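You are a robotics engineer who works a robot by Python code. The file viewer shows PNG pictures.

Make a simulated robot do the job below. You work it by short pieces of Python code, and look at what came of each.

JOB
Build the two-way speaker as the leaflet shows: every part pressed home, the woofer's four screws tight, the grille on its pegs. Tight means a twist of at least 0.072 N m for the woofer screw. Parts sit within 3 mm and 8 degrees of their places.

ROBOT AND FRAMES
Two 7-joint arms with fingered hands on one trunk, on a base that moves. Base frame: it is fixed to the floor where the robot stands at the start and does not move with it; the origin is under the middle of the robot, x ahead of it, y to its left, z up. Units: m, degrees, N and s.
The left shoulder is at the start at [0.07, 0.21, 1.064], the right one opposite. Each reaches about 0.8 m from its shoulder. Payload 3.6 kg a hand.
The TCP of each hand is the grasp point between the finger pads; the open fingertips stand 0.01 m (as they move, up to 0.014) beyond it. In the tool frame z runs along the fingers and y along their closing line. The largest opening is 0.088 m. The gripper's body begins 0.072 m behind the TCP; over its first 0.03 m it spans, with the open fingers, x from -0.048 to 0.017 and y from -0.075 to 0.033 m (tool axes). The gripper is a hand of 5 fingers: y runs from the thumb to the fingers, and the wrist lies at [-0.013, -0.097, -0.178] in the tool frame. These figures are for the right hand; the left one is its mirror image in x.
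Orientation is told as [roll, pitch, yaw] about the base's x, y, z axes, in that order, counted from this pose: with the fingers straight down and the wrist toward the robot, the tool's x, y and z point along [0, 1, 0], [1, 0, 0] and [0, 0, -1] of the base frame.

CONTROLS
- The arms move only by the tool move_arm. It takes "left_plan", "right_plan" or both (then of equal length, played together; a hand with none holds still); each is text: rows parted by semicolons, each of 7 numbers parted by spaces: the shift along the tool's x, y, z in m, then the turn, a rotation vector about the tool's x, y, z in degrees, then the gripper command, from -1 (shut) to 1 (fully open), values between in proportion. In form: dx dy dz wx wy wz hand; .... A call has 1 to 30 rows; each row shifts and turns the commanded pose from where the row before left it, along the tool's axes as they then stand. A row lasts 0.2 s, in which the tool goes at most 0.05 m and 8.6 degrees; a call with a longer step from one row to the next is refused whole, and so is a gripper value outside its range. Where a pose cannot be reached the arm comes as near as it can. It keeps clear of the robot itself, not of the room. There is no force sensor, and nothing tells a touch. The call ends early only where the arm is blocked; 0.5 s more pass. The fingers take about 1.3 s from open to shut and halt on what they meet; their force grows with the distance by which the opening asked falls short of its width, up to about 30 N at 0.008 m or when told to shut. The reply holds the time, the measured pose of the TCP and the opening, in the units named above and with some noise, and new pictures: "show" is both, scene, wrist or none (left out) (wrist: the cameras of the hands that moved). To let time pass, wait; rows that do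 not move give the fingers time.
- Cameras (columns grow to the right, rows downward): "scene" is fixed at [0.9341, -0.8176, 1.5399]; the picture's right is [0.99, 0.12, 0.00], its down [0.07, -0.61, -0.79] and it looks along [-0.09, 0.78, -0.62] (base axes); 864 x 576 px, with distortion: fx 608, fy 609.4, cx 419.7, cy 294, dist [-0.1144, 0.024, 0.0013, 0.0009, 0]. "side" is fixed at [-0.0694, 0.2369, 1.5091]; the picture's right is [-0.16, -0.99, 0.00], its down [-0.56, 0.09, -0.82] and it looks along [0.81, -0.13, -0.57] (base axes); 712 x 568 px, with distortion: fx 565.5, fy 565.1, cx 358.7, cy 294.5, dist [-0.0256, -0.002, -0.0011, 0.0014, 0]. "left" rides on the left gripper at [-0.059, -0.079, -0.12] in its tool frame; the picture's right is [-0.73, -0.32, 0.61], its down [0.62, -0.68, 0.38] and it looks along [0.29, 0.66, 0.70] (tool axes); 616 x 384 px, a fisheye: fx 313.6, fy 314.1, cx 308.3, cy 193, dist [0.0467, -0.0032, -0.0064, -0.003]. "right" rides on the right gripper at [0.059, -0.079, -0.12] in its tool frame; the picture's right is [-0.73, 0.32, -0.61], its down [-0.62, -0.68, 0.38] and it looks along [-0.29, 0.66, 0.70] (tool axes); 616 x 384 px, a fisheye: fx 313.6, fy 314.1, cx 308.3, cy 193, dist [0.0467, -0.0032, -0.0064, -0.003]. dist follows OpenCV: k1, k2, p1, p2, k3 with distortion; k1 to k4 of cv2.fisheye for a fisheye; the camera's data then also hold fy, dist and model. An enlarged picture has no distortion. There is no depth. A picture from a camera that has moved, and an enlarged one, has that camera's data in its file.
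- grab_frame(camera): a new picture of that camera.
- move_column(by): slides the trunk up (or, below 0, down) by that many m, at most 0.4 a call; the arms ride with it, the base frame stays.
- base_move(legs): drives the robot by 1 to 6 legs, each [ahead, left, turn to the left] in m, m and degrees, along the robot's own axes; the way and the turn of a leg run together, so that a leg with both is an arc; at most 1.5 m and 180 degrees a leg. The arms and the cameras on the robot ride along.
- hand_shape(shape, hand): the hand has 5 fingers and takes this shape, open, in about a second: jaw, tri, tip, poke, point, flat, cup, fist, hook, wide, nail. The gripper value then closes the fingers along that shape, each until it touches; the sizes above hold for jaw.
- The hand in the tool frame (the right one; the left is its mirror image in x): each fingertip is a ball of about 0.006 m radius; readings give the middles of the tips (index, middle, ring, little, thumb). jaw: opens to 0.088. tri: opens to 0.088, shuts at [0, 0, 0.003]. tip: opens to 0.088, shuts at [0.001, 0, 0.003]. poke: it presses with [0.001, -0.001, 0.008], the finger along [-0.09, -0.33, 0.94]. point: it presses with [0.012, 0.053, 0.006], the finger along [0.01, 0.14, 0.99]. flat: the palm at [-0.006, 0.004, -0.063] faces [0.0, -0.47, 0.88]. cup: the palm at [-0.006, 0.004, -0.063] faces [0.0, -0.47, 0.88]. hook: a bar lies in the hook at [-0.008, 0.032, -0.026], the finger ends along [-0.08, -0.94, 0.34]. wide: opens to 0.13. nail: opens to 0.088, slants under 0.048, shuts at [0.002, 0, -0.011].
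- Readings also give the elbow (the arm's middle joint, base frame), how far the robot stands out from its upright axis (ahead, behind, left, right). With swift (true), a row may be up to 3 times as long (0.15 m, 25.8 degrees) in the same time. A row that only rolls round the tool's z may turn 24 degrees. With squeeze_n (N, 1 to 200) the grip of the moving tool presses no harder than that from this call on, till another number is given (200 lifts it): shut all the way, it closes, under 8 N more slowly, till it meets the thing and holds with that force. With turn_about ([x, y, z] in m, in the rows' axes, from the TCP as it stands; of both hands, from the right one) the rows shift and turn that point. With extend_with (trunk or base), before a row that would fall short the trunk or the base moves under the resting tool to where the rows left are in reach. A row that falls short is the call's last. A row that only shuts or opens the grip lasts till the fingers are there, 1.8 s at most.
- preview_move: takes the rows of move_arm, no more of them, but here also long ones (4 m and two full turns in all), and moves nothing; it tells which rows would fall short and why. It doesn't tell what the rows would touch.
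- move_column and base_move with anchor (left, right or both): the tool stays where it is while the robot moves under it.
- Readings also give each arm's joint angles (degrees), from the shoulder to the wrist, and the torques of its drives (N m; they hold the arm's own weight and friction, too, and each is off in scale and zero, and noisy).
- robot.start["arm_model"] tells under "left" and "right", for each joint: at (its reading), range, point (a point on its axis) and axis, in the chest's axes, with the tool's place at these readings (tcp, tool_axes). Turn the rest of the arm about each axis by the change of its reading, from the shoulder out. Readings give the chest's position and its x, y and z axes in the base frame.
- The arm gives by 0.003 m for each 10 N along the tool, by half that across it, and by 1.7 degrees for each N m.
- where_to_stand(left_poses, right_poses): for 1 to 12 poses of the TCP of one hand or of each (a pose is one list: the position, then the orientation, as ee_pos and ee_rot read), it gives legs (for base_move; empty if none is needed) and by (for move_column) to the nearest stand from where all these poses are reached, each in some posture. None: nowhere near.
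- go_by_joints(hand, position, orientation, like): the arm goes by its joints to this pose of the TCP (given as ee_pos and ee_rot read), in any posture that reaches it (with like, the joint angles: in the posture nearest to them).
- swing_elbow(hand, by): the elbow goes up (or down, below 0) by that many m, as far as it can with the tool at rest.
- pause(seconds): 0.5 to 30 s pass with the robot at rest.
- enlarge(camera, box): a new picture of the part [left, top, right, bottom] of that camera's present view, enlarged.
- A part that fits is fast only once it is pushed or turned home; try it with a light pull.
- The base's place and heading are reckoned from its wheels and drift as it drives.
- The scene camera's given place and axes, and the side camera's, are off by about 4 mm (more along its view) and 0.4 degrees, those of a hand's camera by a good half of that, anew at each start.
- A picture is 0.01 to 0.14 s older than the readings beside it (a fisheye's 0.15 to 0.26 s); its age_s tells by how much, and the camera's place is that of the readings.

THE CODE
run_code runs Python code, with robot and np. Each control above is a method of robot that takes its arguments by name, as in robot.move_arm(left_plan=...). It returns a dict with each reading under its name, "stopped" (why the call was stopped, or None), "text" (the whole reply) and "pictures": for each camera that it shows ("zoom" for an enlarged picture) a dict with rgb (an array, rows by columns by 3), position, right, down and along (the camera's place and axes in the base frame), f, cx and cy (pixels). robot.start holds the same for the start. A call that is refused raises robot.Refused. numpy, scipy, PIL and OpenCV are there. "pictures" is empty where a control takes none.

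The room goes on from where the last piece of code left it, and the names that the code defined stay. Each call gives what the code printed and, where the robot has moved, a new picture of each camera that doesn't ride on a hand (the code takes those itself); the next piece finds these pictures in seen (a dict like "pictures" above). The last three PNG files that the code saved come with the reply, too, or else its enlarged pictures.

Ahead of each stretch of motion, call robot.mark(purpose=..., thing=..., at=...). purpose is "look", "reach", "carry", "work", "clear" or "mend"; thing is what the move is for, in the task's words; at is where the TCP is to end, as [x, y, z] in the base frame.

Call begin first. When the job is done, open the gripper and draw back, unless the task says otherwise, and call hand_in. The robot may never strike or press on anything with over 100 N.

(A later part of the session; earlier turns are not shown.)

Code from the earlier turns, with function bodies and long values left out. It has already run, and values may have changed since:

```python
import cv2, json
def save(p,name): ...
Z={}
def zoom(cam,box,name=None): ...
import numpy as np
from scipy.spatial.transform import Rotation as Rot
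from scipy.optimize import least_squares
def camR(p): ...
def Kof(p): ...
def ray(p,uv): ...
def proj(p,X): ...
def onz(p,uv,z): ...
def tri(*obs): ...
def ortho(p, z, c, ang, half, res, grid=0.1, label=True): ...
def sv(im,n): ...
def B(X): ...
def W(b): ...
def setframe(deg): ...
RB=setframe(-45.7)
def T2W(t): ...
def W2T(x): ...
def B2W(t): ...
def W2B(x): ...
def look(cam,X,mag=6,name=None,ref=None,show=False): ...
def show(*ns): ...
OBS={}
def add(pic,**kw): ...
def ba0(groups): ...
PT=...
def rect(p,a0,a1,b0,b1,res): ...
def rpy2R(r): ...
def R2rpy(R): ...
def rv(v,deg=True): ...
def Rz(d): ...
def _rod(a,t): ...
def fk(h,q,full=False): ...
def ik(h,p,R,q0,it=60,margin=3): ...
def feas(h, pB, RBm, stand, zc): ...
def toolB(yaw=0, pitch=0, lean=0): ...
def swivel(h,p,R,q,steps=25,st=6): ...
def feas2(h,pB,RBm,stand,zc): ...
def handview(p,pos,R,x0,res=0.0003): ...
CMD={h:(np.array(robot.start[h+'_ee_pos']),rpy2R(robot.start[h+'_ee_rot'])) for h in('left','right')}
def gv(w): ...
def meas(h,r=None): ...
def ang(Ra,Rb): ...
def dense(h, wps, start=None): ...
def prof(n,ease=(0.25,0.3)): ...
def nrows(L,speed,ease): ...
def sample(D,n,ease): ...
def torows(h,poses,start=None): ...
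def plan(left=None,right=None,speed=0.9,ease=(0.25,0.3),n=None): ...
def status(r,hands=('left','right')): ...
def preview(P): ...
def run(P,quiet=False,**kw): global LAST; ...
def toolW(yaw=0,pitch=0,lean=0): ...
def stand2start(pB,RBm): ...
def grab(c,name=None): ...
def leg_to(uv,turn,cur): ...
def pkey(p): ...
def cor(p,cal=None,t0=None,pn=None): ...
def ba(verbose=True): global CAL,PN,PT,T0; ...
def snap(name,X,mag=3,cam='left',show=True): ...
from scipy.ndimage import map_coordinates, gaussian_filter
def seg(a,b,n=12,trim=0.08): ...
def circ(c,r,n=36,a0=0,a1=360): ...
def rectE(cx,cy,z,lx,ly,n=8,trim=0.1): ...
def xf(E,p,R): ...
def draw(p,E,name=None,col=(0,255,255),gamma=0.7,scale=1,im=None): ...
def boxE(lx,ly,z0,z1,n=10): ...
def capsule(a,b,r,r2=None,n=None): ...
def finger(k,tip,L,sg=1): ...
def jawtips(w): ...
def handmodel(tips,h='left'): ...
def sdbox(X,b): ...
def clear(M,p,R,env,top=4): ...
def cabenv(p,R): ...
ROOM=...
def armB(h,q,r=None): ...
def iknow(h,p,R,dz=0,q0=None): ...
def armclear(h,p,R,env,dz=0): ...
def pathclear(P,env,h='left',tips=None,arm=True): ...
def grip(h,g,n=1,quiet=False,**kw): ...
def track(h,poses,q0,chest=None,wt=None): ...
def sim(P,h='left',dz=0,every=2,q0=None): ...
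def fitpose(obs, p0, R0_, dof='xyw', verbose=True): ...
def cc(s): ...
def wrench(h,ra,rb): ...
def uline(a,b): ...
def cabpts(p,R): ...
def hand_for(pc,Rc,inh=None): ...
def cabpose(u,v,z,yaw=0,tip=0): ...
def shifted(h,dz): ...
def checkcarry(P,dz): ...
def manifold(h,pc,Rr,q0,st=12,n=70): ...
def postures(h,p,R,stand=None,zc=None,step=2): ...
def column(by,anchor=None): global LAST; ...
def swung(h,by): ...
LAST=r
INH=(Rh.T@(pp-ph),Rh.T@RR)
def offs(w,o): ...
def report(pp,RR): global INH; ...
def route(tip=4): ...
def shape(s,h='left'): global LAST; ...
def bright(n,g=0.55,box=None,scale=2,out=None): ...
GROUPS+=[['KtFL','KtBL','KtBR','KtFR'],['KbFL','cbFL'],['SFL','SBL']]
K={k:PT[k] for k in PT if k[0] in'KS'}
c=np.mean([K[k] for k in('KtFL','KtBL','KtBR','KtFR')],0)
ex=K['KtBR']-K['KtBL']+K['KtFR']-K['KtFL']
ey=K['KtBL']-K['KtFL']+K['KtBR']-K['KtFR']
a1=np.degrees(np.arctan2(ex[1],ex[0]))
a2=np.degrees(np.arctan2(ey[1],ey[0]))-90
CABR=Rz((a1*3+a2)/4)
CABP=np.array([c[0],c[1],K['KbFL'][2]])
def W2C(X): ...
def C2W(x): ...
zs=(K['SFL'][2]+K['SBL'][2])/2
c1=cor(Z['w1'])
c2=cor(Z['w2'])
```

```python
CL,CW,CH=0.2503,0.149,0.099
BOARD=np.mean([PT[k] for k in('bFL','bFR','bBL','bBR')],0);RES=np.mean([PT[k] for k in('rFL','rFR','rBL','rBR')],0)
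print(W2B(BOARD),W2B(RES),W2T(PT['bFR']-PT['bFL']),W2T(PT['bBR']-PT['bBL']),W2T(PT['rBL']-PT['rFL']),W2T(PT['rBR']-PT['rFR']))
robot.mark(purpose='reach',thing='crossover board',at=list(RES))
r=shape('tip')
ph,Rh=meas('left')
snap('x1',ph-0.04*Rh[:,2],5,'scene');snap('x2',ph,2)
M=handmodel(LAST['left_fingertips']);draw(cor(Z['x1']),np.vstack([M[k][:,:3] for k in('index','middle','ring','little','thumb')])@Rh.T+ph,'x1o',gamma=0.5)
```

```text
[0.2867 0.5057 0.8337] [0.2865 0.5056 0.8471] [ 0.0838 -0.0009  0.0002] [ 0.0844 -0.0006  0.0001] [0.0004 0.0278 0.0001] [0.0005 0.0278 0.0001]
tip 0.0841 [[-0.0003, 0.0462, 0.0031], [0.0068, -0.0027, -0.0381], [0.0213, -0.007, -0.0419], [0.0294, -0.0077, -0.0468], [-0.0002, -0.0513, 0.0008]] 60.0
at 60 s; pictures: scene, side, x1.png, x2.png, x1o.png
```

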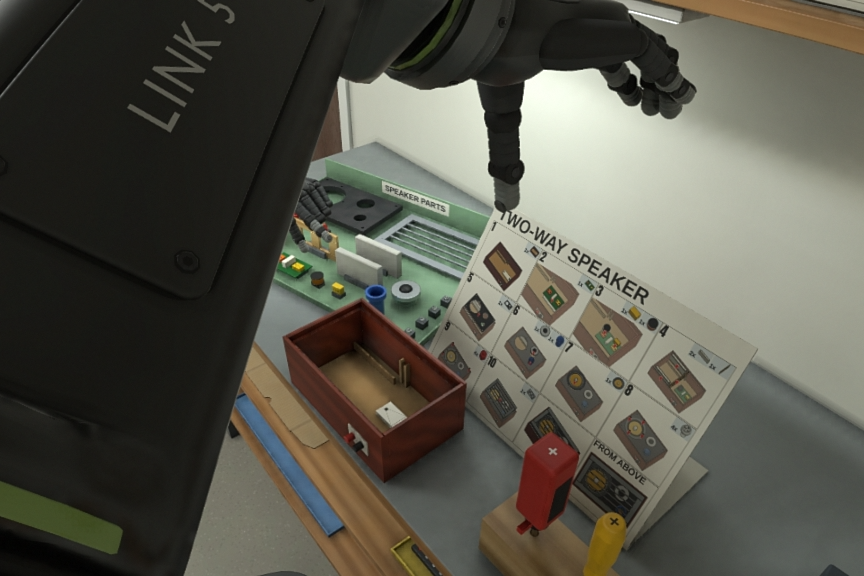

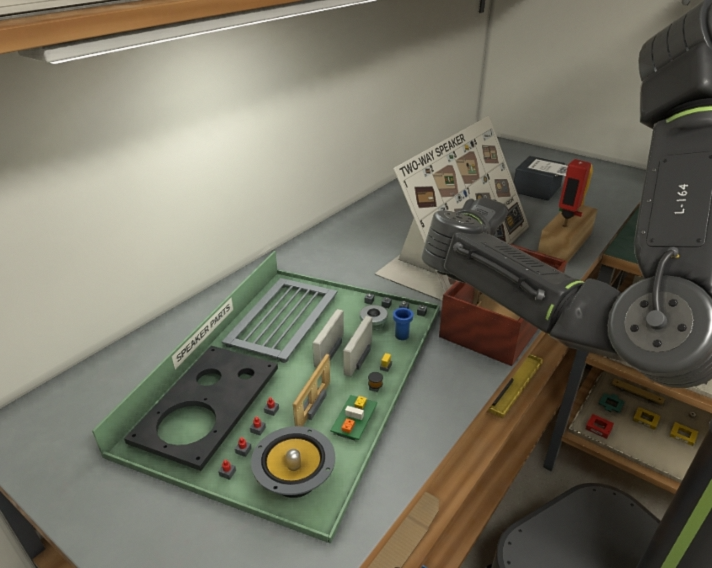

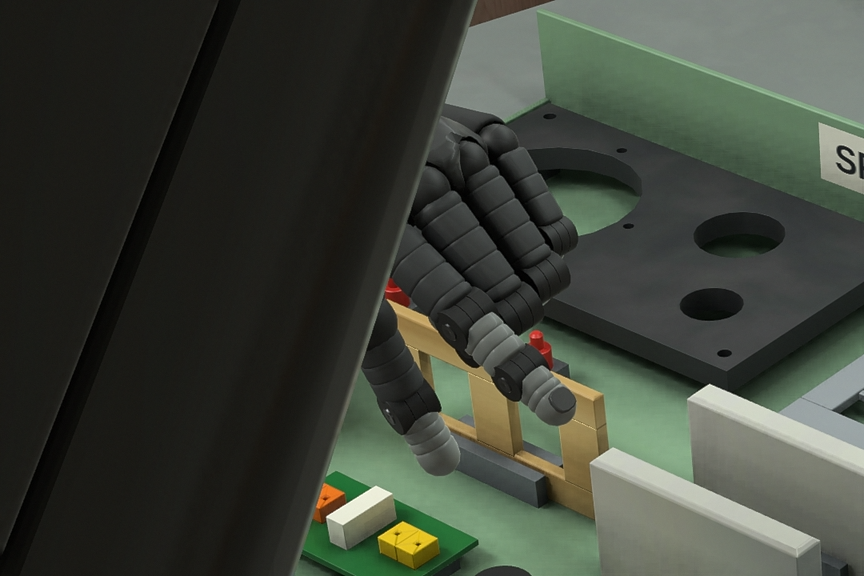

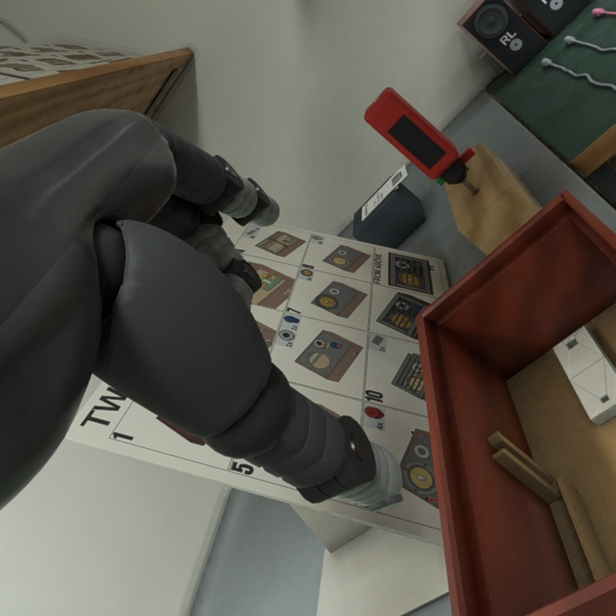

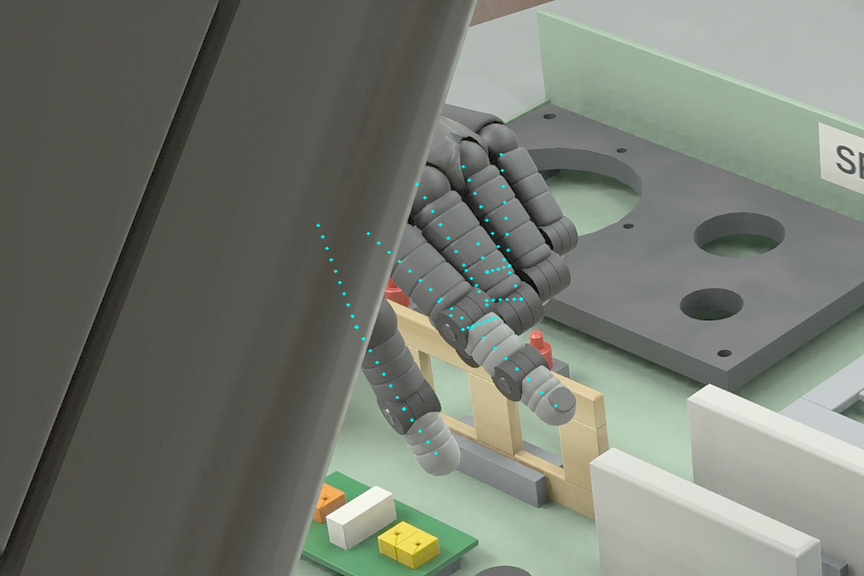

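```python
_finger=finger
def finger(k,tip,L,sg=1):
    tip=np.array(tip,float)
    if sg==1 and tip[2]<-0.03:
        pip=k+np.array([0,0.18,0.98])*L[0];return [k,pip,np.array([(pip[0]+tip[0])/2,pip[1]-L[1]*0.97,pip[2]-0.002]),tip]
    return _finger(k,tip,L,sg)
CURL=[[0.0068,-0.0027,-0.0381],[0.0213,-0.007,-0.0419],[0.0294,-0.0077,-0.0468]]
def tiptips(w): return [[0,w/2+0.006,0.003]]+CURL+[[0,-w/2-0.006,0.0025]]
TY=15.7-0.45   # tray yaw in the bench frame
RTn=RB@Rz(TY)
Rb=toolW(TY,0,-8);pb=np.array([RES[0],RES[1],0.8422])-Rb@[0,0,0.003]
pre=pb+[0,0,0.05]
prr=B2W((0.95,0.20,0.95));Rrr=toolW(10,0,0)
P=plan(left=[(B2W((0.40,0.49,1.0)),toolW(-25,12,0)),(pre,Rb,gv(0.045))],right=[(B2W((1.02,0.50,1.24)),toolW(0,25,0)),(B2W((0.95,0.33,1.08)),toolW(5,12,0)),(prr,Rrr)],speed=0.9)
print(len(P['left']));sim(P);sim(P,'right');preview(P)
```

```text
19
0 [-43.  31.  28. 122. 114. -62. -90.] elbow [0.298 0.131 1.174] wrist [0.377 0.412 1.145] err 0.0
2 [-46.  31.  31. 124. 111. -57. -84.] elbow [0.294 0.12  1.183] wrist [0.366 0.402 1.153] err 0.1
4 [-50.  30.  35. 125. 104. -50. -73.] elbow [0.288 0.105 1.196] wrist [0.353 0.389 1.162] err 0.1
6 [-54.  30.  37. 126.  94. -42. -59.] elbow [0.283 0.096 1.208] wrist [0.344 0.379 1.165] err 0.2
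8 [-55.  30.  37. 125.  79. -37. -41.] elbow [0.283 0.091 1.211] wrist [0.337 0.374 1.162] err 0.2
10 [-51.  26.  38. 123.  61. -40. -23.] elbow [0.3   0.088 1.192] wrist [0.332 0.376 1.154] err 0.1
12 [-45.  22.  39. 118.  50. -44. -12.] elbow [0.323 0.092 1.166] wrist [0.321 0.383 1.134] err 0.1
14 [-39.  20.  40. 109.  45. -46.  -4.] elbow [0.341 0.105 1.145] wrist [0.3   0.392 1.105] err 0.1
16 [-35.  19.  41. 101.  42. -46.   0.] elbow [0.352 0.12  1.132] wrist [0.282 0.399 1.079] err 0.1
18 [-33.  18.  42.  98.  41. -46.   2.] elbow [0.355 0.127 1.127] wrist [0.275 0.402 1.07 ] err 0.0
0 [118.  80. -83. 143.  72. -67.  56.] elbow [ 1.203 -0.011  1.42 ] wrist [1.028 0.203 1.515] err 0.0
2 [112.  74. -88. 139.  62. -62.  58.] elbow [1.206 0.021 1.421] wrist [1.031 0.246 1.485] err 0.2
4 [103.  66. -93. 131.  48. -54.  62.] elbow [1.207 0.073 1.411] wrist [1.032 0.306 1.43 ] err 0.0
6 [ 91.  61. -97. 126.  32. -45.  67.] elbow [1.204 0.1   1.38 ] wrist [1.033 0.336 1.353] err 0.0
8 [  83.   64. -100.  134.   21.  -47.   72.] elbow [1.206 0.081 1.355] wrist [1.015 0.295 1.3  ] err 0.0
10 [  76.   68. -104.  143.   12.  -53.   75.] elbow [1.207 0.059 1.337] wrist [0.989 0.241 1.266] err 0.0
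12 [  69.   69. -113.  144.    1.  -51.   78.] elbow [1.204 0.041 1.32 ] wrist [0.973 0.192 1.225] err 12.2
14 [  62.   71. -122.  144.  -13.  -52.   81.] elbow [1.201 0.022 1.308] wrist [0.972 0.149 1.178] err 1.6
16 [  56.   72. -126.  140.  -20.  -49.   83.] elbow [1.198 0.009 1.299] wrist [0.977 0.118 1.142] err 0.1
18 [  54.   72. -127.  138.  -23.  -47.   84.] elbow [1.196 0.006 1.296] wrist [0.98  0.107 1.128] err 0.0
19 rows: right hand would fall short: row 12, 13 (row 12: joint 4 at its end (1 is at the shoulder); short by 0.022 m and 1.0 degrees; another posture of the arm reaches the last pose; with extend_with the robot looks for a place from which the rows are in reach)
left fingertips at the last pose, as now bent (base frame): [[0.586, 0.188, 0.892], [0.55, 0.152, 0.932], [0.536, 0.156, 0.934], [0.527, 0.16, 0.938], [0.537, 0.105, 0.894]]
right fingertips at the last pose, as now bent (base frame): [[0.833, -0.496, 0.948], [0.845, -0.503, 0.947], [0.856, -0.511, 0.95], [0.865, -0.521, 0.966], [0.779, -0.579, 0.948]]
at 60 s; pictures: scene, side
```

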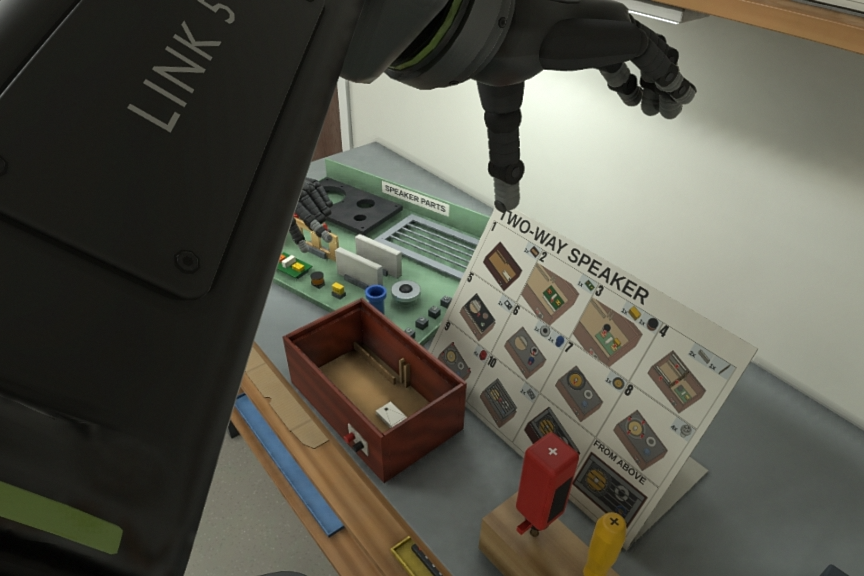

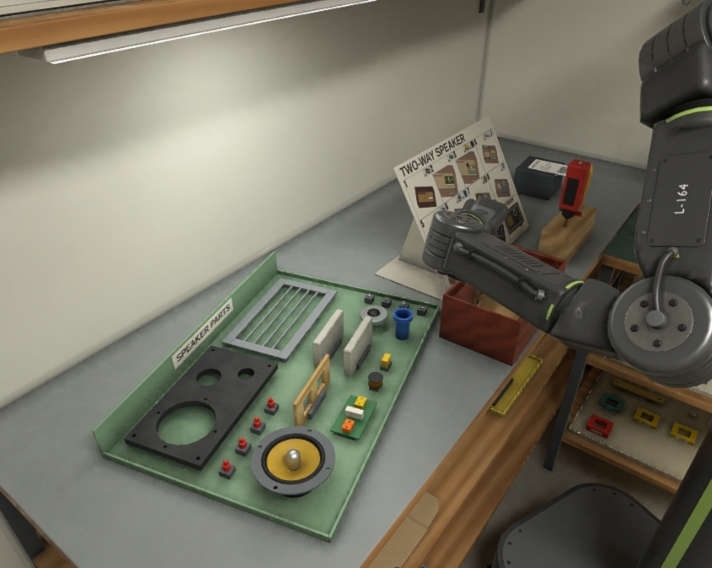

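```python
prr=B2W((0.94,0.22,0.92));Rrr=toolW(10,0,0)
P=plan(left=[(B2W((0.40,0.49,1.0)),toolW(-25,12,0)),(pre,Rb,gv(0.045))],right=[(B2W((1.0,0.47,1.25)),toolW(0,18,0)),(B2W((0.93,0.39,1.09)),toolW(5,3,0)),(prr,Rrr)],speed=0.9)
ROOM['driver']=(B2W((1.02,0.434,0.95)),RB,np.array([0.024,0.03,0.098]));ROOM['block']=(B2W((1.06,0.434,0.855)),RB,np.array([0.10,0.04,0.036]))
print(pathclear(P,ROOM,'right'),pathclear(P,{k:v for k,v in ROOM.items()},'left',tiptips(0.06)))
sim(P,'right',every=4)
if 'every row is in reach' in preview(P)['text']:
    robot.mark(purpose='reach',thing='crossover board',at=list(pb))
    r=run(P);print(r['left_fingertips'])
    snap('y1',RES,3);snap('y2',RES+[0,0,0.02],6,'side');snap('y3',RES+[0,0,0.02],6,'scene')
```

```text
((64.4, 'little', 'driver'), 12) ((1.2, 'index', 'parts'), 17)
0 [118.  80. -83. 143.  72. -67.  56.] elbow [ 1.203 -0.01   1.42 ] wrist [1.027 0.204 1.514] err 0.0
4 [103.  63. -94. 133.  50. -57.  63.] elbow [1.205 0.085 1.413] wrist [1.014 0.306 1.426] err 0.0
8 [  87.   56. -104.  135.   37.  -57.   69.] elbow [1.198 0.123 1.363] wrist [0.977 0.305 1.306] err 0.2
12 [  66.   55. -115.  137.    7.  -59.   78.] elbow [1.188 0.108 1.287] wrist [0.943 0.225 1.181] err 0.0
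16 [  50.   64. -122.  131.  -20.  -49.   85.] elbow [1.189 0.036 1.267] wrist [0.968 0.132 1.102] err 0.1
17 [  49.   65. -122.  131.  -22.  -48.   86.] elbow [1.189 0.033 1.267] wrist [0.97  0.127 1.098] err 0.0
18 rows: every row is in reach
left fingertips at the last pose, as now bent (base frame): [[0.586, 0.188, 0.892], [0.55, 0.152, 0.931], [0.536, 0.156, 0.933], [0.527, 0.16, 0.938], [0.537, 0.105, 0.894]]
right fingertips at the last pose, as now bent (base frame): [[0.84, -0.474, 0.918], [0.852, -0.482, 0.917], [0.863, -0.49, 0.92], [0.873, -0.499, 0.936], [0.786, -0.558, 0.918]]
left B [0.2851 0.5063 0.8937] err mm [-1.   0.9 -1.5] rot err [ 0.29  0.08 -0.15] w 0.0434 q [-31.7, 17.3, 42.8, 97.2, 41.3, -46.3, -0.3] elbow [0.36 0.13 1.13]
right B [0.9397 0.222  0.9194] err mm [-0.3  2.  -0.6] rot err [-0.03  0.2  -0.2 ] w 0.0875 q [49.3, 64.3, -122.5, 130.5, -22.1, -48.3, 86.8] elbow [1.19 0.04 1.27]
t 65.0 chest z 1.3807 stopped None
[[-0.0006, 0.0281, 0.0043], [0.007, -0.0033, -0.0401], [0.0206, -0.006, -0.0462], [0.03, -0.0072, -0.0521], [-0.0003, -0.0285, 0.0026]]
at 65 s; pictures: scene, side, y1.png, y2.png, y3.png
```

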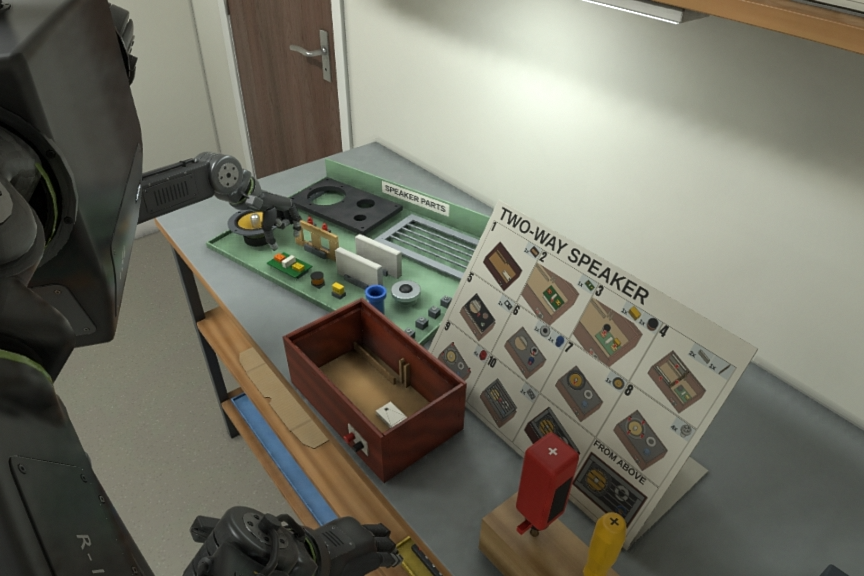

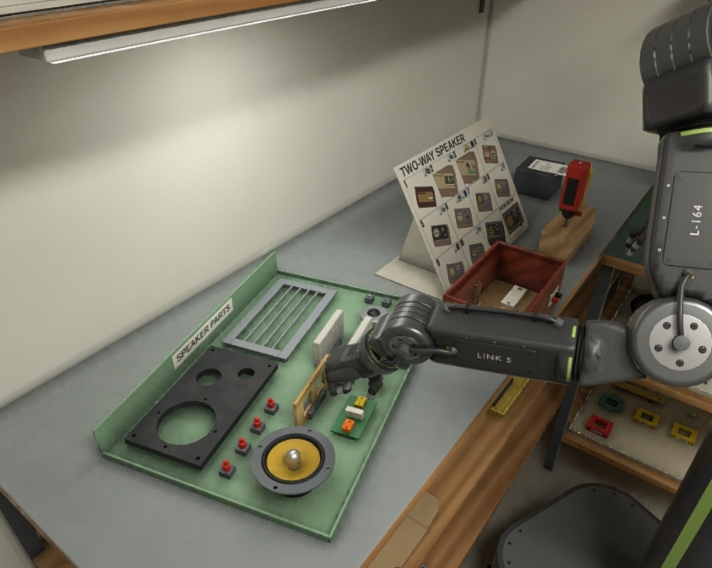

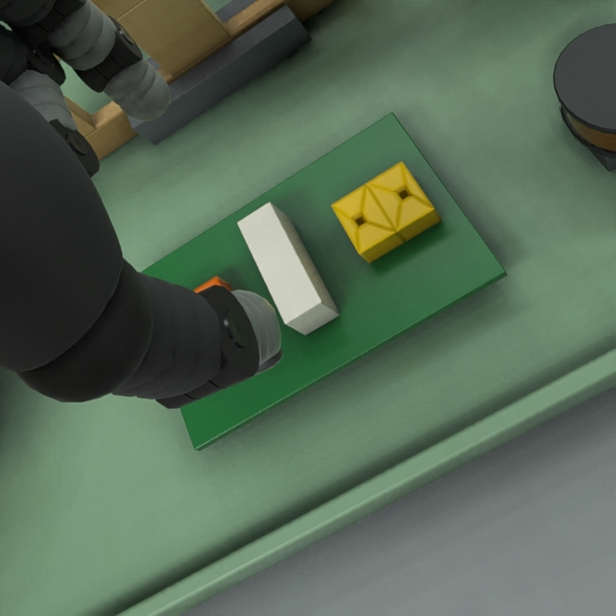

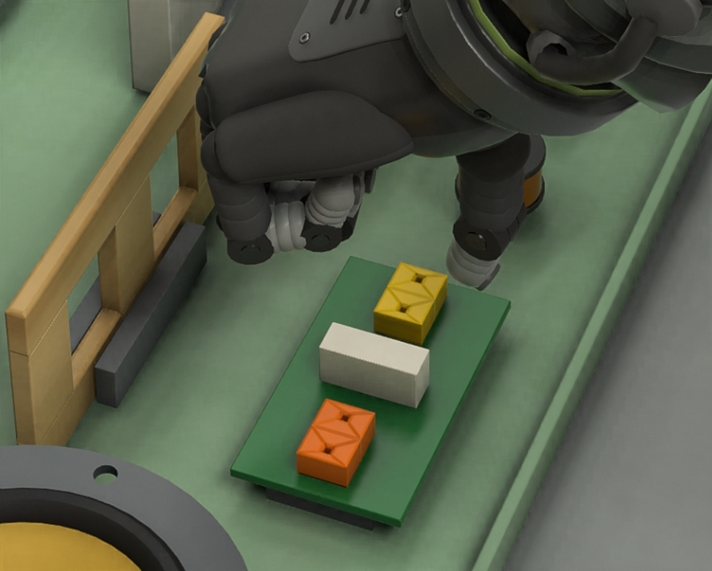

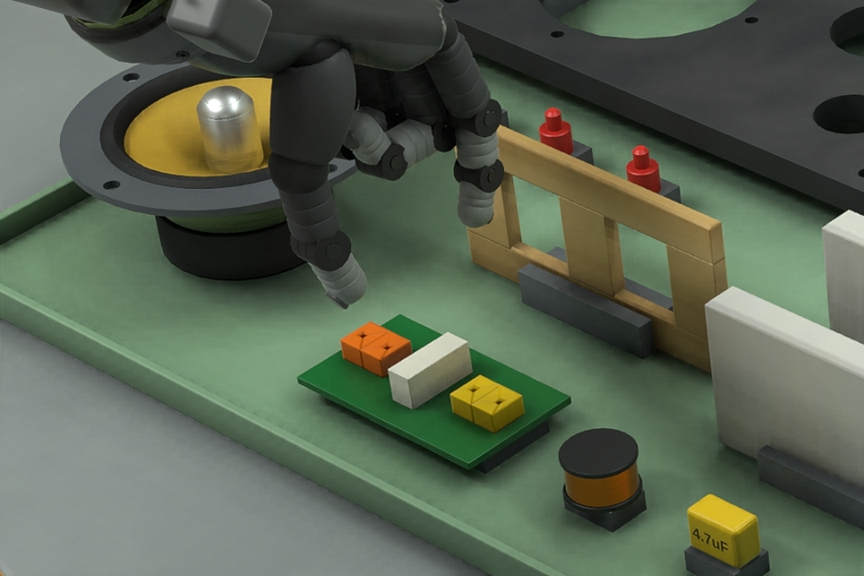

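```python
def occl(p,X,sph,boxes=(),pad=0.002):
    o=p['position'];d=X-o;L=np.linalg.norm(d,axis=1);d=d/L[:,None];m=np.zeros(len(X),bool)
    if sph is not None and len(sph):
        c=sph[:,:3]-o;t=d@c.T;dist2=(c**2).sum(1)[None]-t**2
        m|=((dist2<(sph[:,3]+pad)**2)&(t<L[:,None])&(t>0.02)).any(1)
    for c,R,hs in boxes:
        oo=(o-c)@R;dd=d@R;dd=np.where(np.abs(dd)<1e-9,1e-9,dd);t1=(-hs-oo)/dd;t2=(hs-oo)/dd
        tn=np.minimum(t1,t2).max(1);tf=np.maximum(t1,t2).min(1);m|=(tn<tf-0.0012)&(tn<L-0.002)&(tf>0)
    return m
def handsph(h='left',r=None,cam=None):
    r=r or LAST;p,R=meas(h,r);M=handmodel(r[h+'_fingertips'],h)
    if cam==h: M.pop('cam');M.pop('wrist');M.pop('flange')
    v=np.vstack(list(M.values()));v=np.hstack([v[:,:3]@R.T+p,v[:,3:]])
    if cam!=h: v=np.vstack([v,capsule(r[h+'_elbow'],p+R@[0.013 if h=='left' else -0.013,-0.097,-0.178],0.05,n=25)])
    return v
def prep(p):
    if 'g' not in p: p['g']=gaussian_filter((p['rgb']/255.)**0.6,(0.8,0.8,0))
    return p['g']
def search(p,E,L,minG=0.006):
    uv=proj(p,E[:,:3]);t=proj(p,E[:,:3]+E[:,3:6]*2e-4)-uv;t/=np.maximum(np.linalg.norm(t,axis=1),1e-9)[:,None];n=np.stack([-t[:,1],t[:,0]],1)
    g=prep(p);s=np.arange(-L-1,L+1.01,0.5);pr=0
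    for k in(-1.5,0,1.5):
        q=uv[:,None]+n[:,None]*s[None,:,None]+t[:,None]*k
        pr=pr+np.stack([map_coordinates(g[...,c],[q[...,1],q[...,0]],order=1,mode='nearest') for c in range(3)],-1)/3
    G=np.linalg.norm(pr[:,2:]-pr[:,:-2],axis=-1);s=s[1:-1]
    pk=np.zeros_like(G,bool);pk[:,1:-1]=(G[:,1:-1]>=G[:,2:])&(G[:,1:-1]>G[:,:-2])
    sc=np.where(pk&(G>minG),np.sqrt(G)*np.exp(-0.5*(s/(0.6*L))**2),0);i=np.clip(sc.argmax(1),1,len(s)-2);r=np.arange(len(E))
    a,b,c=G[r,i-1],G[r,i],G[r,i+1];off=s[i]+0.25*(a-c)/np.minimum(a-2*b+c,-1e-9)
    H,Wd=g.shape[:2];ok=(sc.max(1)>0)&(uv[:,0]>3)&(uv[:,0]<Wd-4)&(uv[:,1]>3)&(uv[:,1]<H-4)
    return uv+n*off[:,None],n,ok
def efit(pics,model,p0,R0_,dof='xyw',par=None,sph=None,boxes=(),Ls=(14,8,5,3,3),prior=None,name=None,verbose=True,selfbox=None):
    # model(par, campos_in_model_frame) -> edges; pics: corrected pictures
    idx=['xyzuvw'.index(c) for c in dof];par=np.array([] if par is None else par,float);nd=len(idx)
    def un(x):
        d=np.zeros(6);d[idx]=x[:nd];return p0+d[:3],rv(d[3:],False)@R0_,par+x[nd:]
    x=np.zeros(nd+len(par))
    for L in Ls:
        p,R,pa=un(x);T=[]
        for k,c in enumerate(pics):
            cm=(c['position']-p)@R;E=xf(model(pa,cm),p,R);tg,n,ok=search(c,E,L)
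            bx=list(boxes)+[(p+R@np.array(a),R,np.array(b)) for a,b in(selfbox or [])]
            ok&=~occl(c,E[:,:3],None if sph is None else sph[k],bx);T.append((cm,tg[ok],n[ok],ok))
        def f(x):
            p,R,pa=un(x)
            r=[((proj(c,xf(model(pa,cm),p,R)[ok,:3])-tg)*n).sum(1) for c,(cm,tg,n,ok) in zip(pics,T) if ok.any()]
            return np.concatenate(r+[x/(0.02 if prior is None else np.array(prior))])
        s=least_squares(f,x,x_scale=0.001,loss='cauchy',f_scale=max(0.7,L/5));x=s.x
    p,R,pa=un(x);res=s.fun[:-len(x)]
    if verbose:
        cov=np.linalg.inv(s.jac.T@s.jac);sd=np.sqrt(np.diag(cov))
        print('B',W2B(p),'rot',np.round(Rot.from_matrix(RB.T@R).as_euler('xyz',degrees=True),2),'par',pa,'n',[int(t[3].sum()) for t in T],'med|r| %.2f in %.2f'%(np.median(np.abs(res)),(np.abs(res)<1.2).mean()),'sd',np.round(sd*1000,2))
    if name:
        ims=[draw(c,xf(model(pa,t[0]),p,R)[t[3]]) for c,t in zip(pics,T)];H=max(i.shape[0] for i in ims)
        sv(np.hstack([np.pad(i,((0,H-i.shape[0]),(0,0),(0,0))) for i in ims]),name+'.png')
    return (p,R,pa) if len(par) else (p,R)
def m_board(pa,cm):
    lx,ly,rx,ry,rz,sx,sl,sw,sz=pa if len(pa) else BP
    return np.vstack([rectE(0,0,0,lx,ly,14),rectE(0,0,rz,rx,ry,6),rectE(-sx,0,sz,sl,sw,5),rectE(sx,0,sz,sl,sw,5)])
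BP=np.array([0.084,0.048,0.0093,0.028,0.0135,0.027,0.023,0.015,0.009])
BSELF=[((0,0,0.006),(0.0045,0.014,0.0065))]
pics=[cor(Z[n]) for n in('y1','y2','y3')];sph=[handsph(cam=c['cam']) for c in pics]
bp,bR,BP=efit(pics,m_board,BOARD,RTn,'xyzw',BP,sph,name='ov',selfbox=BSELF)
for c,s in zip(pics,sph): efit([c],m_board,bp,bR,'xyw',None,[s],selfbox=BSELF)
efit(pics[:1],m_board,bp,bR,'xyzuvw',None,sph[:1],selfbox=BSELF)
ph,Rh=meas('left');draw(pics[0],np.array(LAST['left_fingertips'])@Rh.T+ph,'ov2')
```

```text
B [0.2864 0.5057 0.8342] rot [ 0.    0.   15.16] par [0.084  0.0481 0.0101 0.0279 0.013  0.027  0.0203 0.0141 0.0081] n [45, 116, 116] med|r| 0.23 in 0.83 sd [0.05 0.04 0.07 1.69 0.13 0.16 0.19 0.14 0.1  0.07 0.15 0.12 0.09]
B [0.285  0.507  0.8342] rot [ 0.    0.   15.06] par [] n [81] med|r| 0.32 in 0.90 sd [0.07 0.06 2.82]
B [0.2864 0.5057 0.8342] rot [ 0.    0.   15.15] par [] n [117] med|r| 0.24 in 0.89 sd [0.05 0.05 2.06]
B [0.2864 0.5056 0.8342] rot [ 0.    0.   15.25] par [] n [116] med|r| 0.16 in 0.98 sd [0.08 0.07 2.91]
B [0.2846 0.5075 0.8331] rot [ 0.13  0.58 15.33] par [] n [81] med|r| 0.15 in 1.00 sd [0.1  0.17 0.39 5.21 7.89 3.69]
at 65 s; pictures: ov2.png
```

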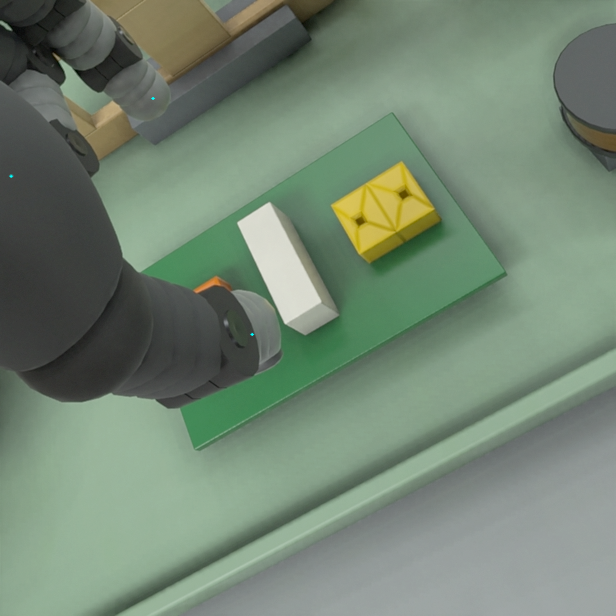

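```python
def hoff(h='left'): return meas(h)[0]-CMD[h][0]
def yawB(R): return Rot.from_matrix(RB.T@R).as_euler('xyz',degrees=True)[2]
b1,R1_=efit(pics[:1],m_board,bp,bR,'xyzw',None,sph[:1],selfbox=BSELF)
bc=b1-hoff();print(W2B(bc))
Rb=toolW(15.2,0,-8);pb=bc+[0,0,0.0085]-Rb@[-0.0004,0,0.0035]
P=plan(left=[(pb,Rb,gv(0.042))],speed=0.35);P['left'].append((pb,Rb,-1))
r=run(P,squeeze_n=20);print(r['left_fingertips'])
snap('z1',RES,3);snap('z3',RES+[0,0,0.01],6,'scene')
pics=[cor(Z[n]) for n in('z1','z3')];sph=[handsph(cam=c['cam']) for c in pics]
for c,s in zip(pics,sph): efit([c],m_board,bp,bR,'xyzuvw',None,[s],selfbox=BSELF)
```

```text
B [0.2847 0.5075 0.833 ] rot [ 0.    0.   15.09] par [] n [81] med|r| 0.24 in 1.00 sd [0.07 0.14 0.31 2.24]
[0.2857 0.5067 0.8345]
left B [0.2844 0.5081 0.8463] err mm [-0.4  1.7 -0.1] rot err [ 0.29  0.08 -0.1 ] w 0.0194 q [-28.4, 17.6, 39.2, 86.5, 43.3, -38.6, -5.5] elbow [0.37 0.14 1.12]
t 68.0 chest z 1.3806 stopped None
[[-0.0008, 0.014, 0.0027], [0.0071, -0.0028, -0.0463], [0.0216, -0.0062, -0.052], [0.0306, -0.007, -0.0562], [-0.0006, -0.0199, 0.0021]]
B [0.2847 0.5063 0.8346] rot [ 0.69  0.45 14.39] par [] n [66] med|r| 0.13 in 0.98 sd [0.09 0.17 0.29 4.49 6.64 3.78]
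B [0.287  0.5053 0.8347] rot [ 0.32  0.13 14.28] par [] n [90] med|r| 0.16 in 0.98 sd [1.38 3.59 2.6  5.14 3.5  4.39]
at 68 s; pictures: scene, side, z1.png, z3.png
```

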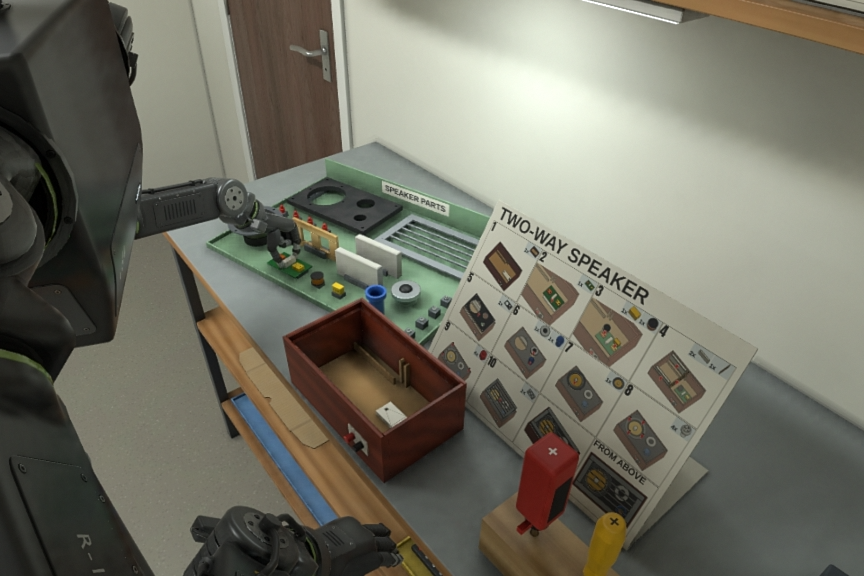

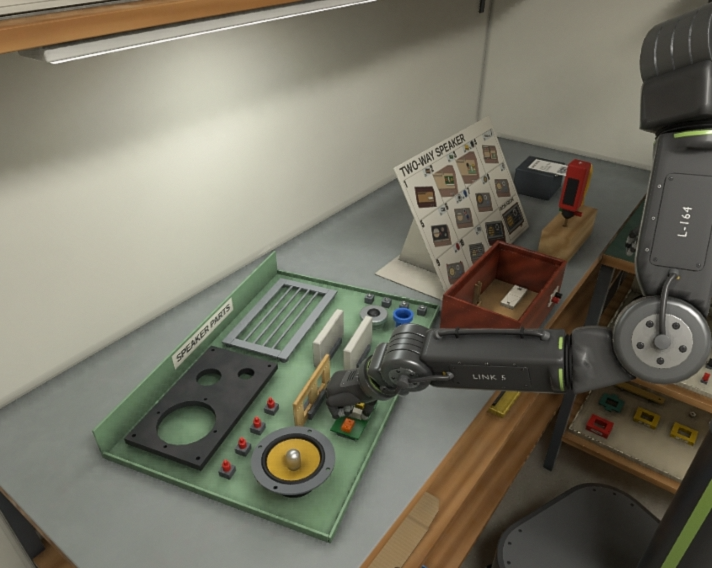

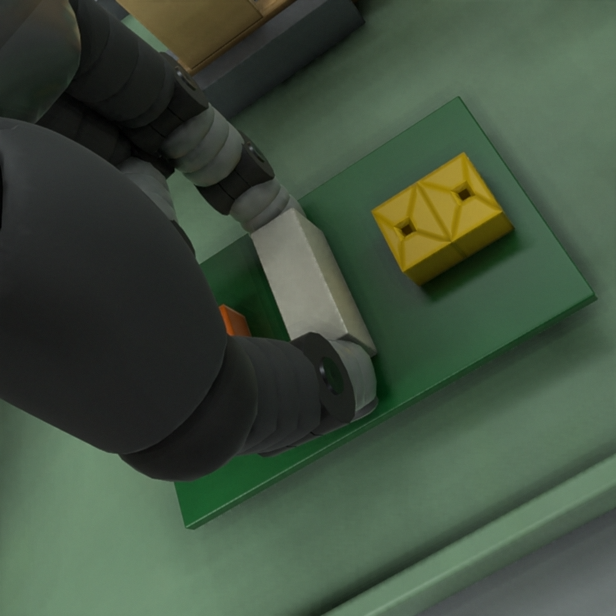

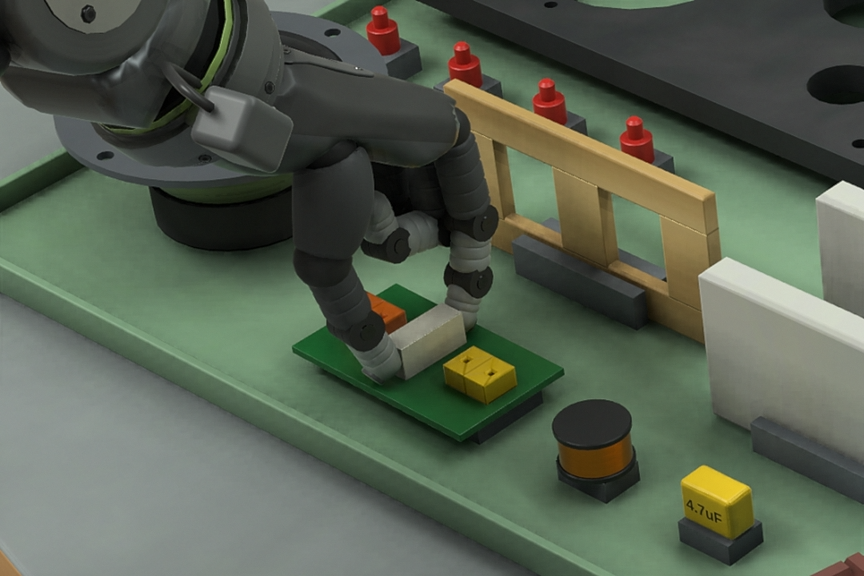

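```python
def inhand(p,R,h='left'):
    ph,Rh=meas(h);return Rh.T@(p-ph),Rh.T@R
def hand_for(pc,Rc,inh=None):
    a,b=inh or INH;R=Rc@b.T;return pc-R@a,R
b1,R1_=efit(pics[:1],m_board,bp,bR,'xyzuvw',None,sph[:1],selfbox=BSELF,verbose=False);INH=inhand(b1,R1_)
pc,Rc=CMD['left'];hov=hand_for(C2W((0.062,0,0.122)),CABR)
wp=[(pc+[0,0,0.025],Rc),(pc+B2W((0.03,-0.01,0.075)),Rc),(B2W((0.53,0.45,0.975)),Rz(-7)@Rc),(hov[0]+B2W((-0.04,0,0.018)),hov[1]),hov]
P=plan(left=wp,speed=0.85);sim(P,every=4);print(pathclear(P,cabenv(CABP,CABR),tips=LAST['left_fingertips']))
if 'every row is in reach' in preview(P)['text']:
    robot.mark(purpose='carry',thing='crossover board',at=list(hand_for(C2W((0.064,0,0.0215)),CABR)[0]))
    r=run(P);print(r['left_fingertips'])
    snap('a11',C2W((0.064,0,0.08)),1.9);snap('a12',C2W((0.064,0,0.09)),6,'side');snap('a13',C2W((0.064,0,0.11)),5,'scene')
```

```text
0 [-29.  18.  40.  88.  42. -40.  -4.] elbow [0.366 0.14  1.118] wrist [0.274 0.403 1.029] err 0.0
4 [-34.   8.  40. 120.  28. -58.  11.] elbow [0.401 0.089 1.119] wrist [0.358 0.378 1.122] err 0.0
8 [-33.  -9.  19. 137.   2. -66.  14.] elbow [0.493 0.059 1.11 ] wrist [0.509 0.348 1.149] err 0.0
12 [-28. -23.  -6. 129. -27. -64.  19.] elbow [0.586 0.061 1.118] wrist [0.662 0.342 1.147] err 0.2
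15 [-24. -23. -12. 120. -35. -62.  29.] elbow [0.595 0.075 1.113] wrist [0.715 0.342 1.129] err 0.0
((47.8, 'thumb', 'leftrim'), 9)
16 rows: every row is in reach
left fingertips at the last pose, as now bent (base frame): [[0.85, -0.219, 0.95], [0.828, -0.221, 0.998], [0.815, -0.213, 1.0], [0.807, -0.208, 1.004], [0.826, -0.243, 0.951]]
left B [0.7495 0.4422 0.9543] err mm [0.1 2.9 0.3] rot err [-0.02  0.44  0.25] w 0.019 q [-16.2, -0.7, -25.6, 120.2, -30.4, -75.7, 51.0] elbow [0.51 0.15 1.08]
t 72.4 chest z 1.3798 stopped None
[[-0.0008, 0.014, 0.0027], [0.0072, -0.0015, -0.0504], [0.021, -0.0044, -0.0551], [0.0312, -0.0053, -0.0587], [-0.0009, -0.0206, 0.0013]]
at 72 s; pictures: scene, side, a11.png, a12.png, a13.png
```

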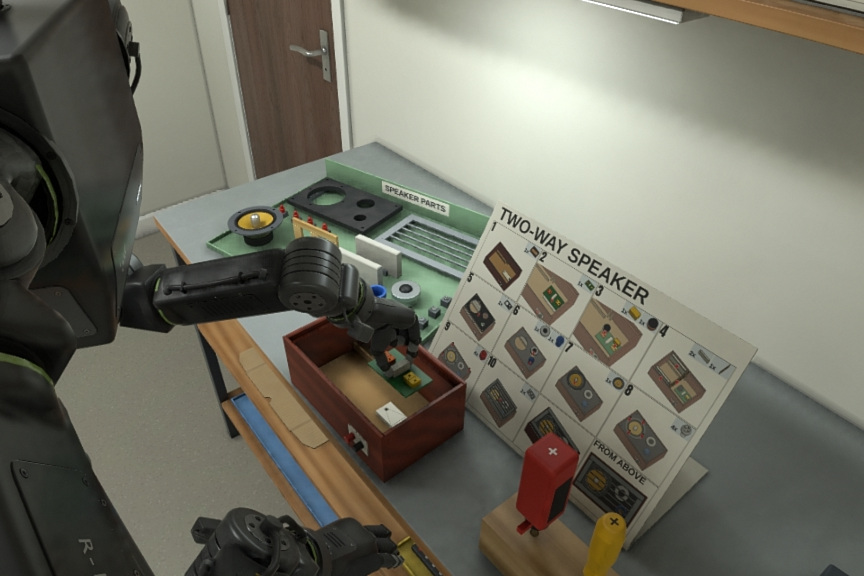

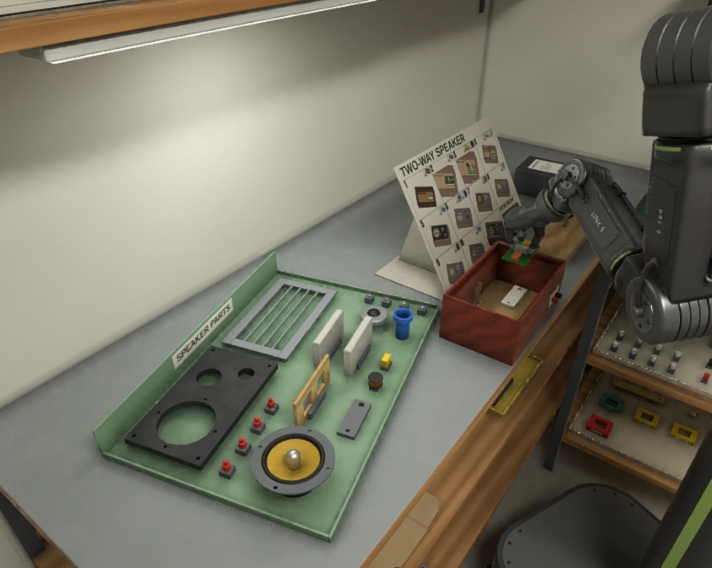

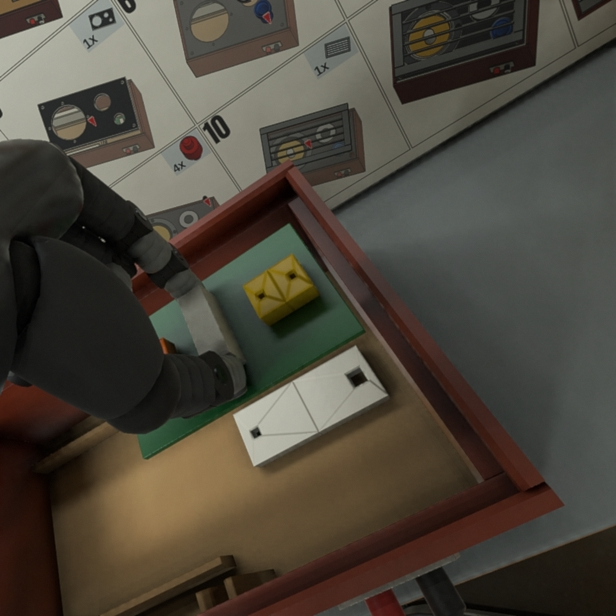

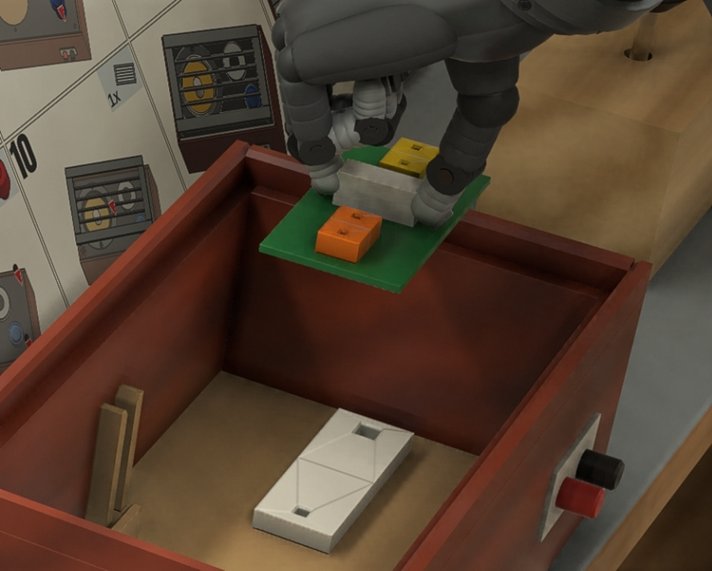

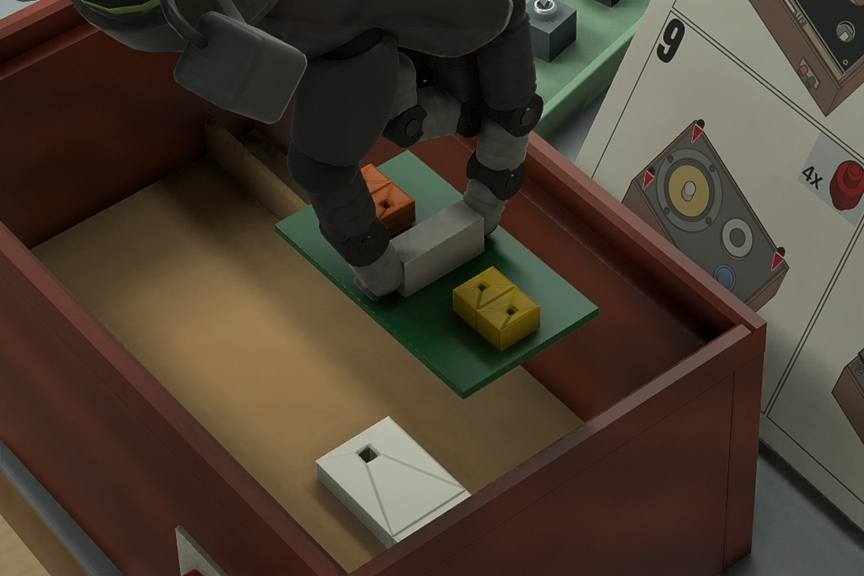

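```python
CP=np.array([0.2503,0.149,0.099,0.064,0.0765,0.028,0.0195,0.1132,0.062,0.0115])
def m_cab(pa,cm,inner=True):
    L,Wd,H,sx,sl,sw,sz,ix,iy,fz=pa if len(pa) else CP
    E=[rectE(0,0,H,L,Wd,22,0.04),rectE(0,0,0,L,Wd,14,0.04)]
    for a in(-1,1):
        for b in(-1,1): E.append(seg((a*L/2,b*Wd/2,0),(a*L/2,b*Wd/2,H),8))
    if inner: E+=[rectE(sx,0,sz,sl,sw,14),rectE(0,0,fz,2*ix,2*iy,10,0.04)]
    return np.vstack(E)
def cabself():
    return [(c,h) for c,_,h in cabenv(np.zeros(3),np.eye(3)).values()]
def boardbox(p,R): return [(p+R@[0,0,-0.001],R,np.array([0.044,0.026,0.003])),(p+R@[0,0,0.005],R,np.array([0.039,0.009,0.005]))]
pics=[cor(Z[n]) for n in('a11','a12','a13')];sph=[handsph(cam=c['cam']) for c in pics]
ph,Rh=meas('left');b0=(ph+Rh@INH[0],Rh@INH[1])
print('board');bF=efit(pics[1:],m_board,*b0,'xyzuvw',None,sph[1:],selfbox=BSELF);bH=efit(pics[:1],m_board,*b0,'xyzuvw',None,sph[:1],selfbox=BSELF)
fx=[pics[1],pics[2],cor(Z['w4']),cor(Z['w1'])]
print('cab');cF=efit(fx,m_cab,CABP,CABR,'xyzw',CP,sph[1:]+[None,None],boardbox(*bF),selfbox=cabself(),Ls=(8,5,3,3));CP=cF[2]
cH=efit(pics[:1],m_cab,*cF[:2],'xyzuvw',None,sph[:1],boardbox(*bH),selfbox=cabself(),name='ov')
def rel(a,b): return np.round((a[0]-b[0])@b[1],4),np.round(Rot.from_matrix(b[1].T@a[1]).as_euler('xyz',degrees=True),2)
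print('fixed',rel(bF,cF),'hand',rel(bH,cH))
```

```text
board
B [0.7527 0.4404 0.9429] rot [-0.74 -1.05  1.86] par [] n [93, 91] med|r| 0.57 in 0.91 sd [0.11 0.11 0.06 4.72 4.5  4.75]
B [0.7501 0.4414 0.9425] rot [-0.31 -1.14  1.9 ] par [] n [68] med|r| 0.24 in 0.96 sd [ 0.22  0.26  0.53  8.91 12.01  6.9 ]
cab
B [0.6869 0.4351 0.8203] rot [0.   0.   1.81] par [0.2501 0.1501 0.0993 0.0644 0.0769 0.028  0.0193 0.1118 0.0622 0.0128] n [134, 91, 172, 72] med|r| 0.19 in 0.97 sd [0.05 0.07 0.21 0.55 0.14 0.09 0.19 0.12 0.24 0.13 0.21 0.59 0.35 0.6 ]
B [0.6842 0.4348 0.822 ] rot [-0.59 -0.24  1.62] par [] n [99] med|r| 0.36 in 0.79 sd [0.21 0.24 0.33 2.42 1.94 1.69]
fixed (array([0.066 , 0.0032, 0.1226]), array([-0.74, -1.05,  0.05])) hand (array([0.0666, 0.0034, 0.1202]), array([ 0.28, -0.91,  0.27]))
at 72 s; pictures: ov.png
```

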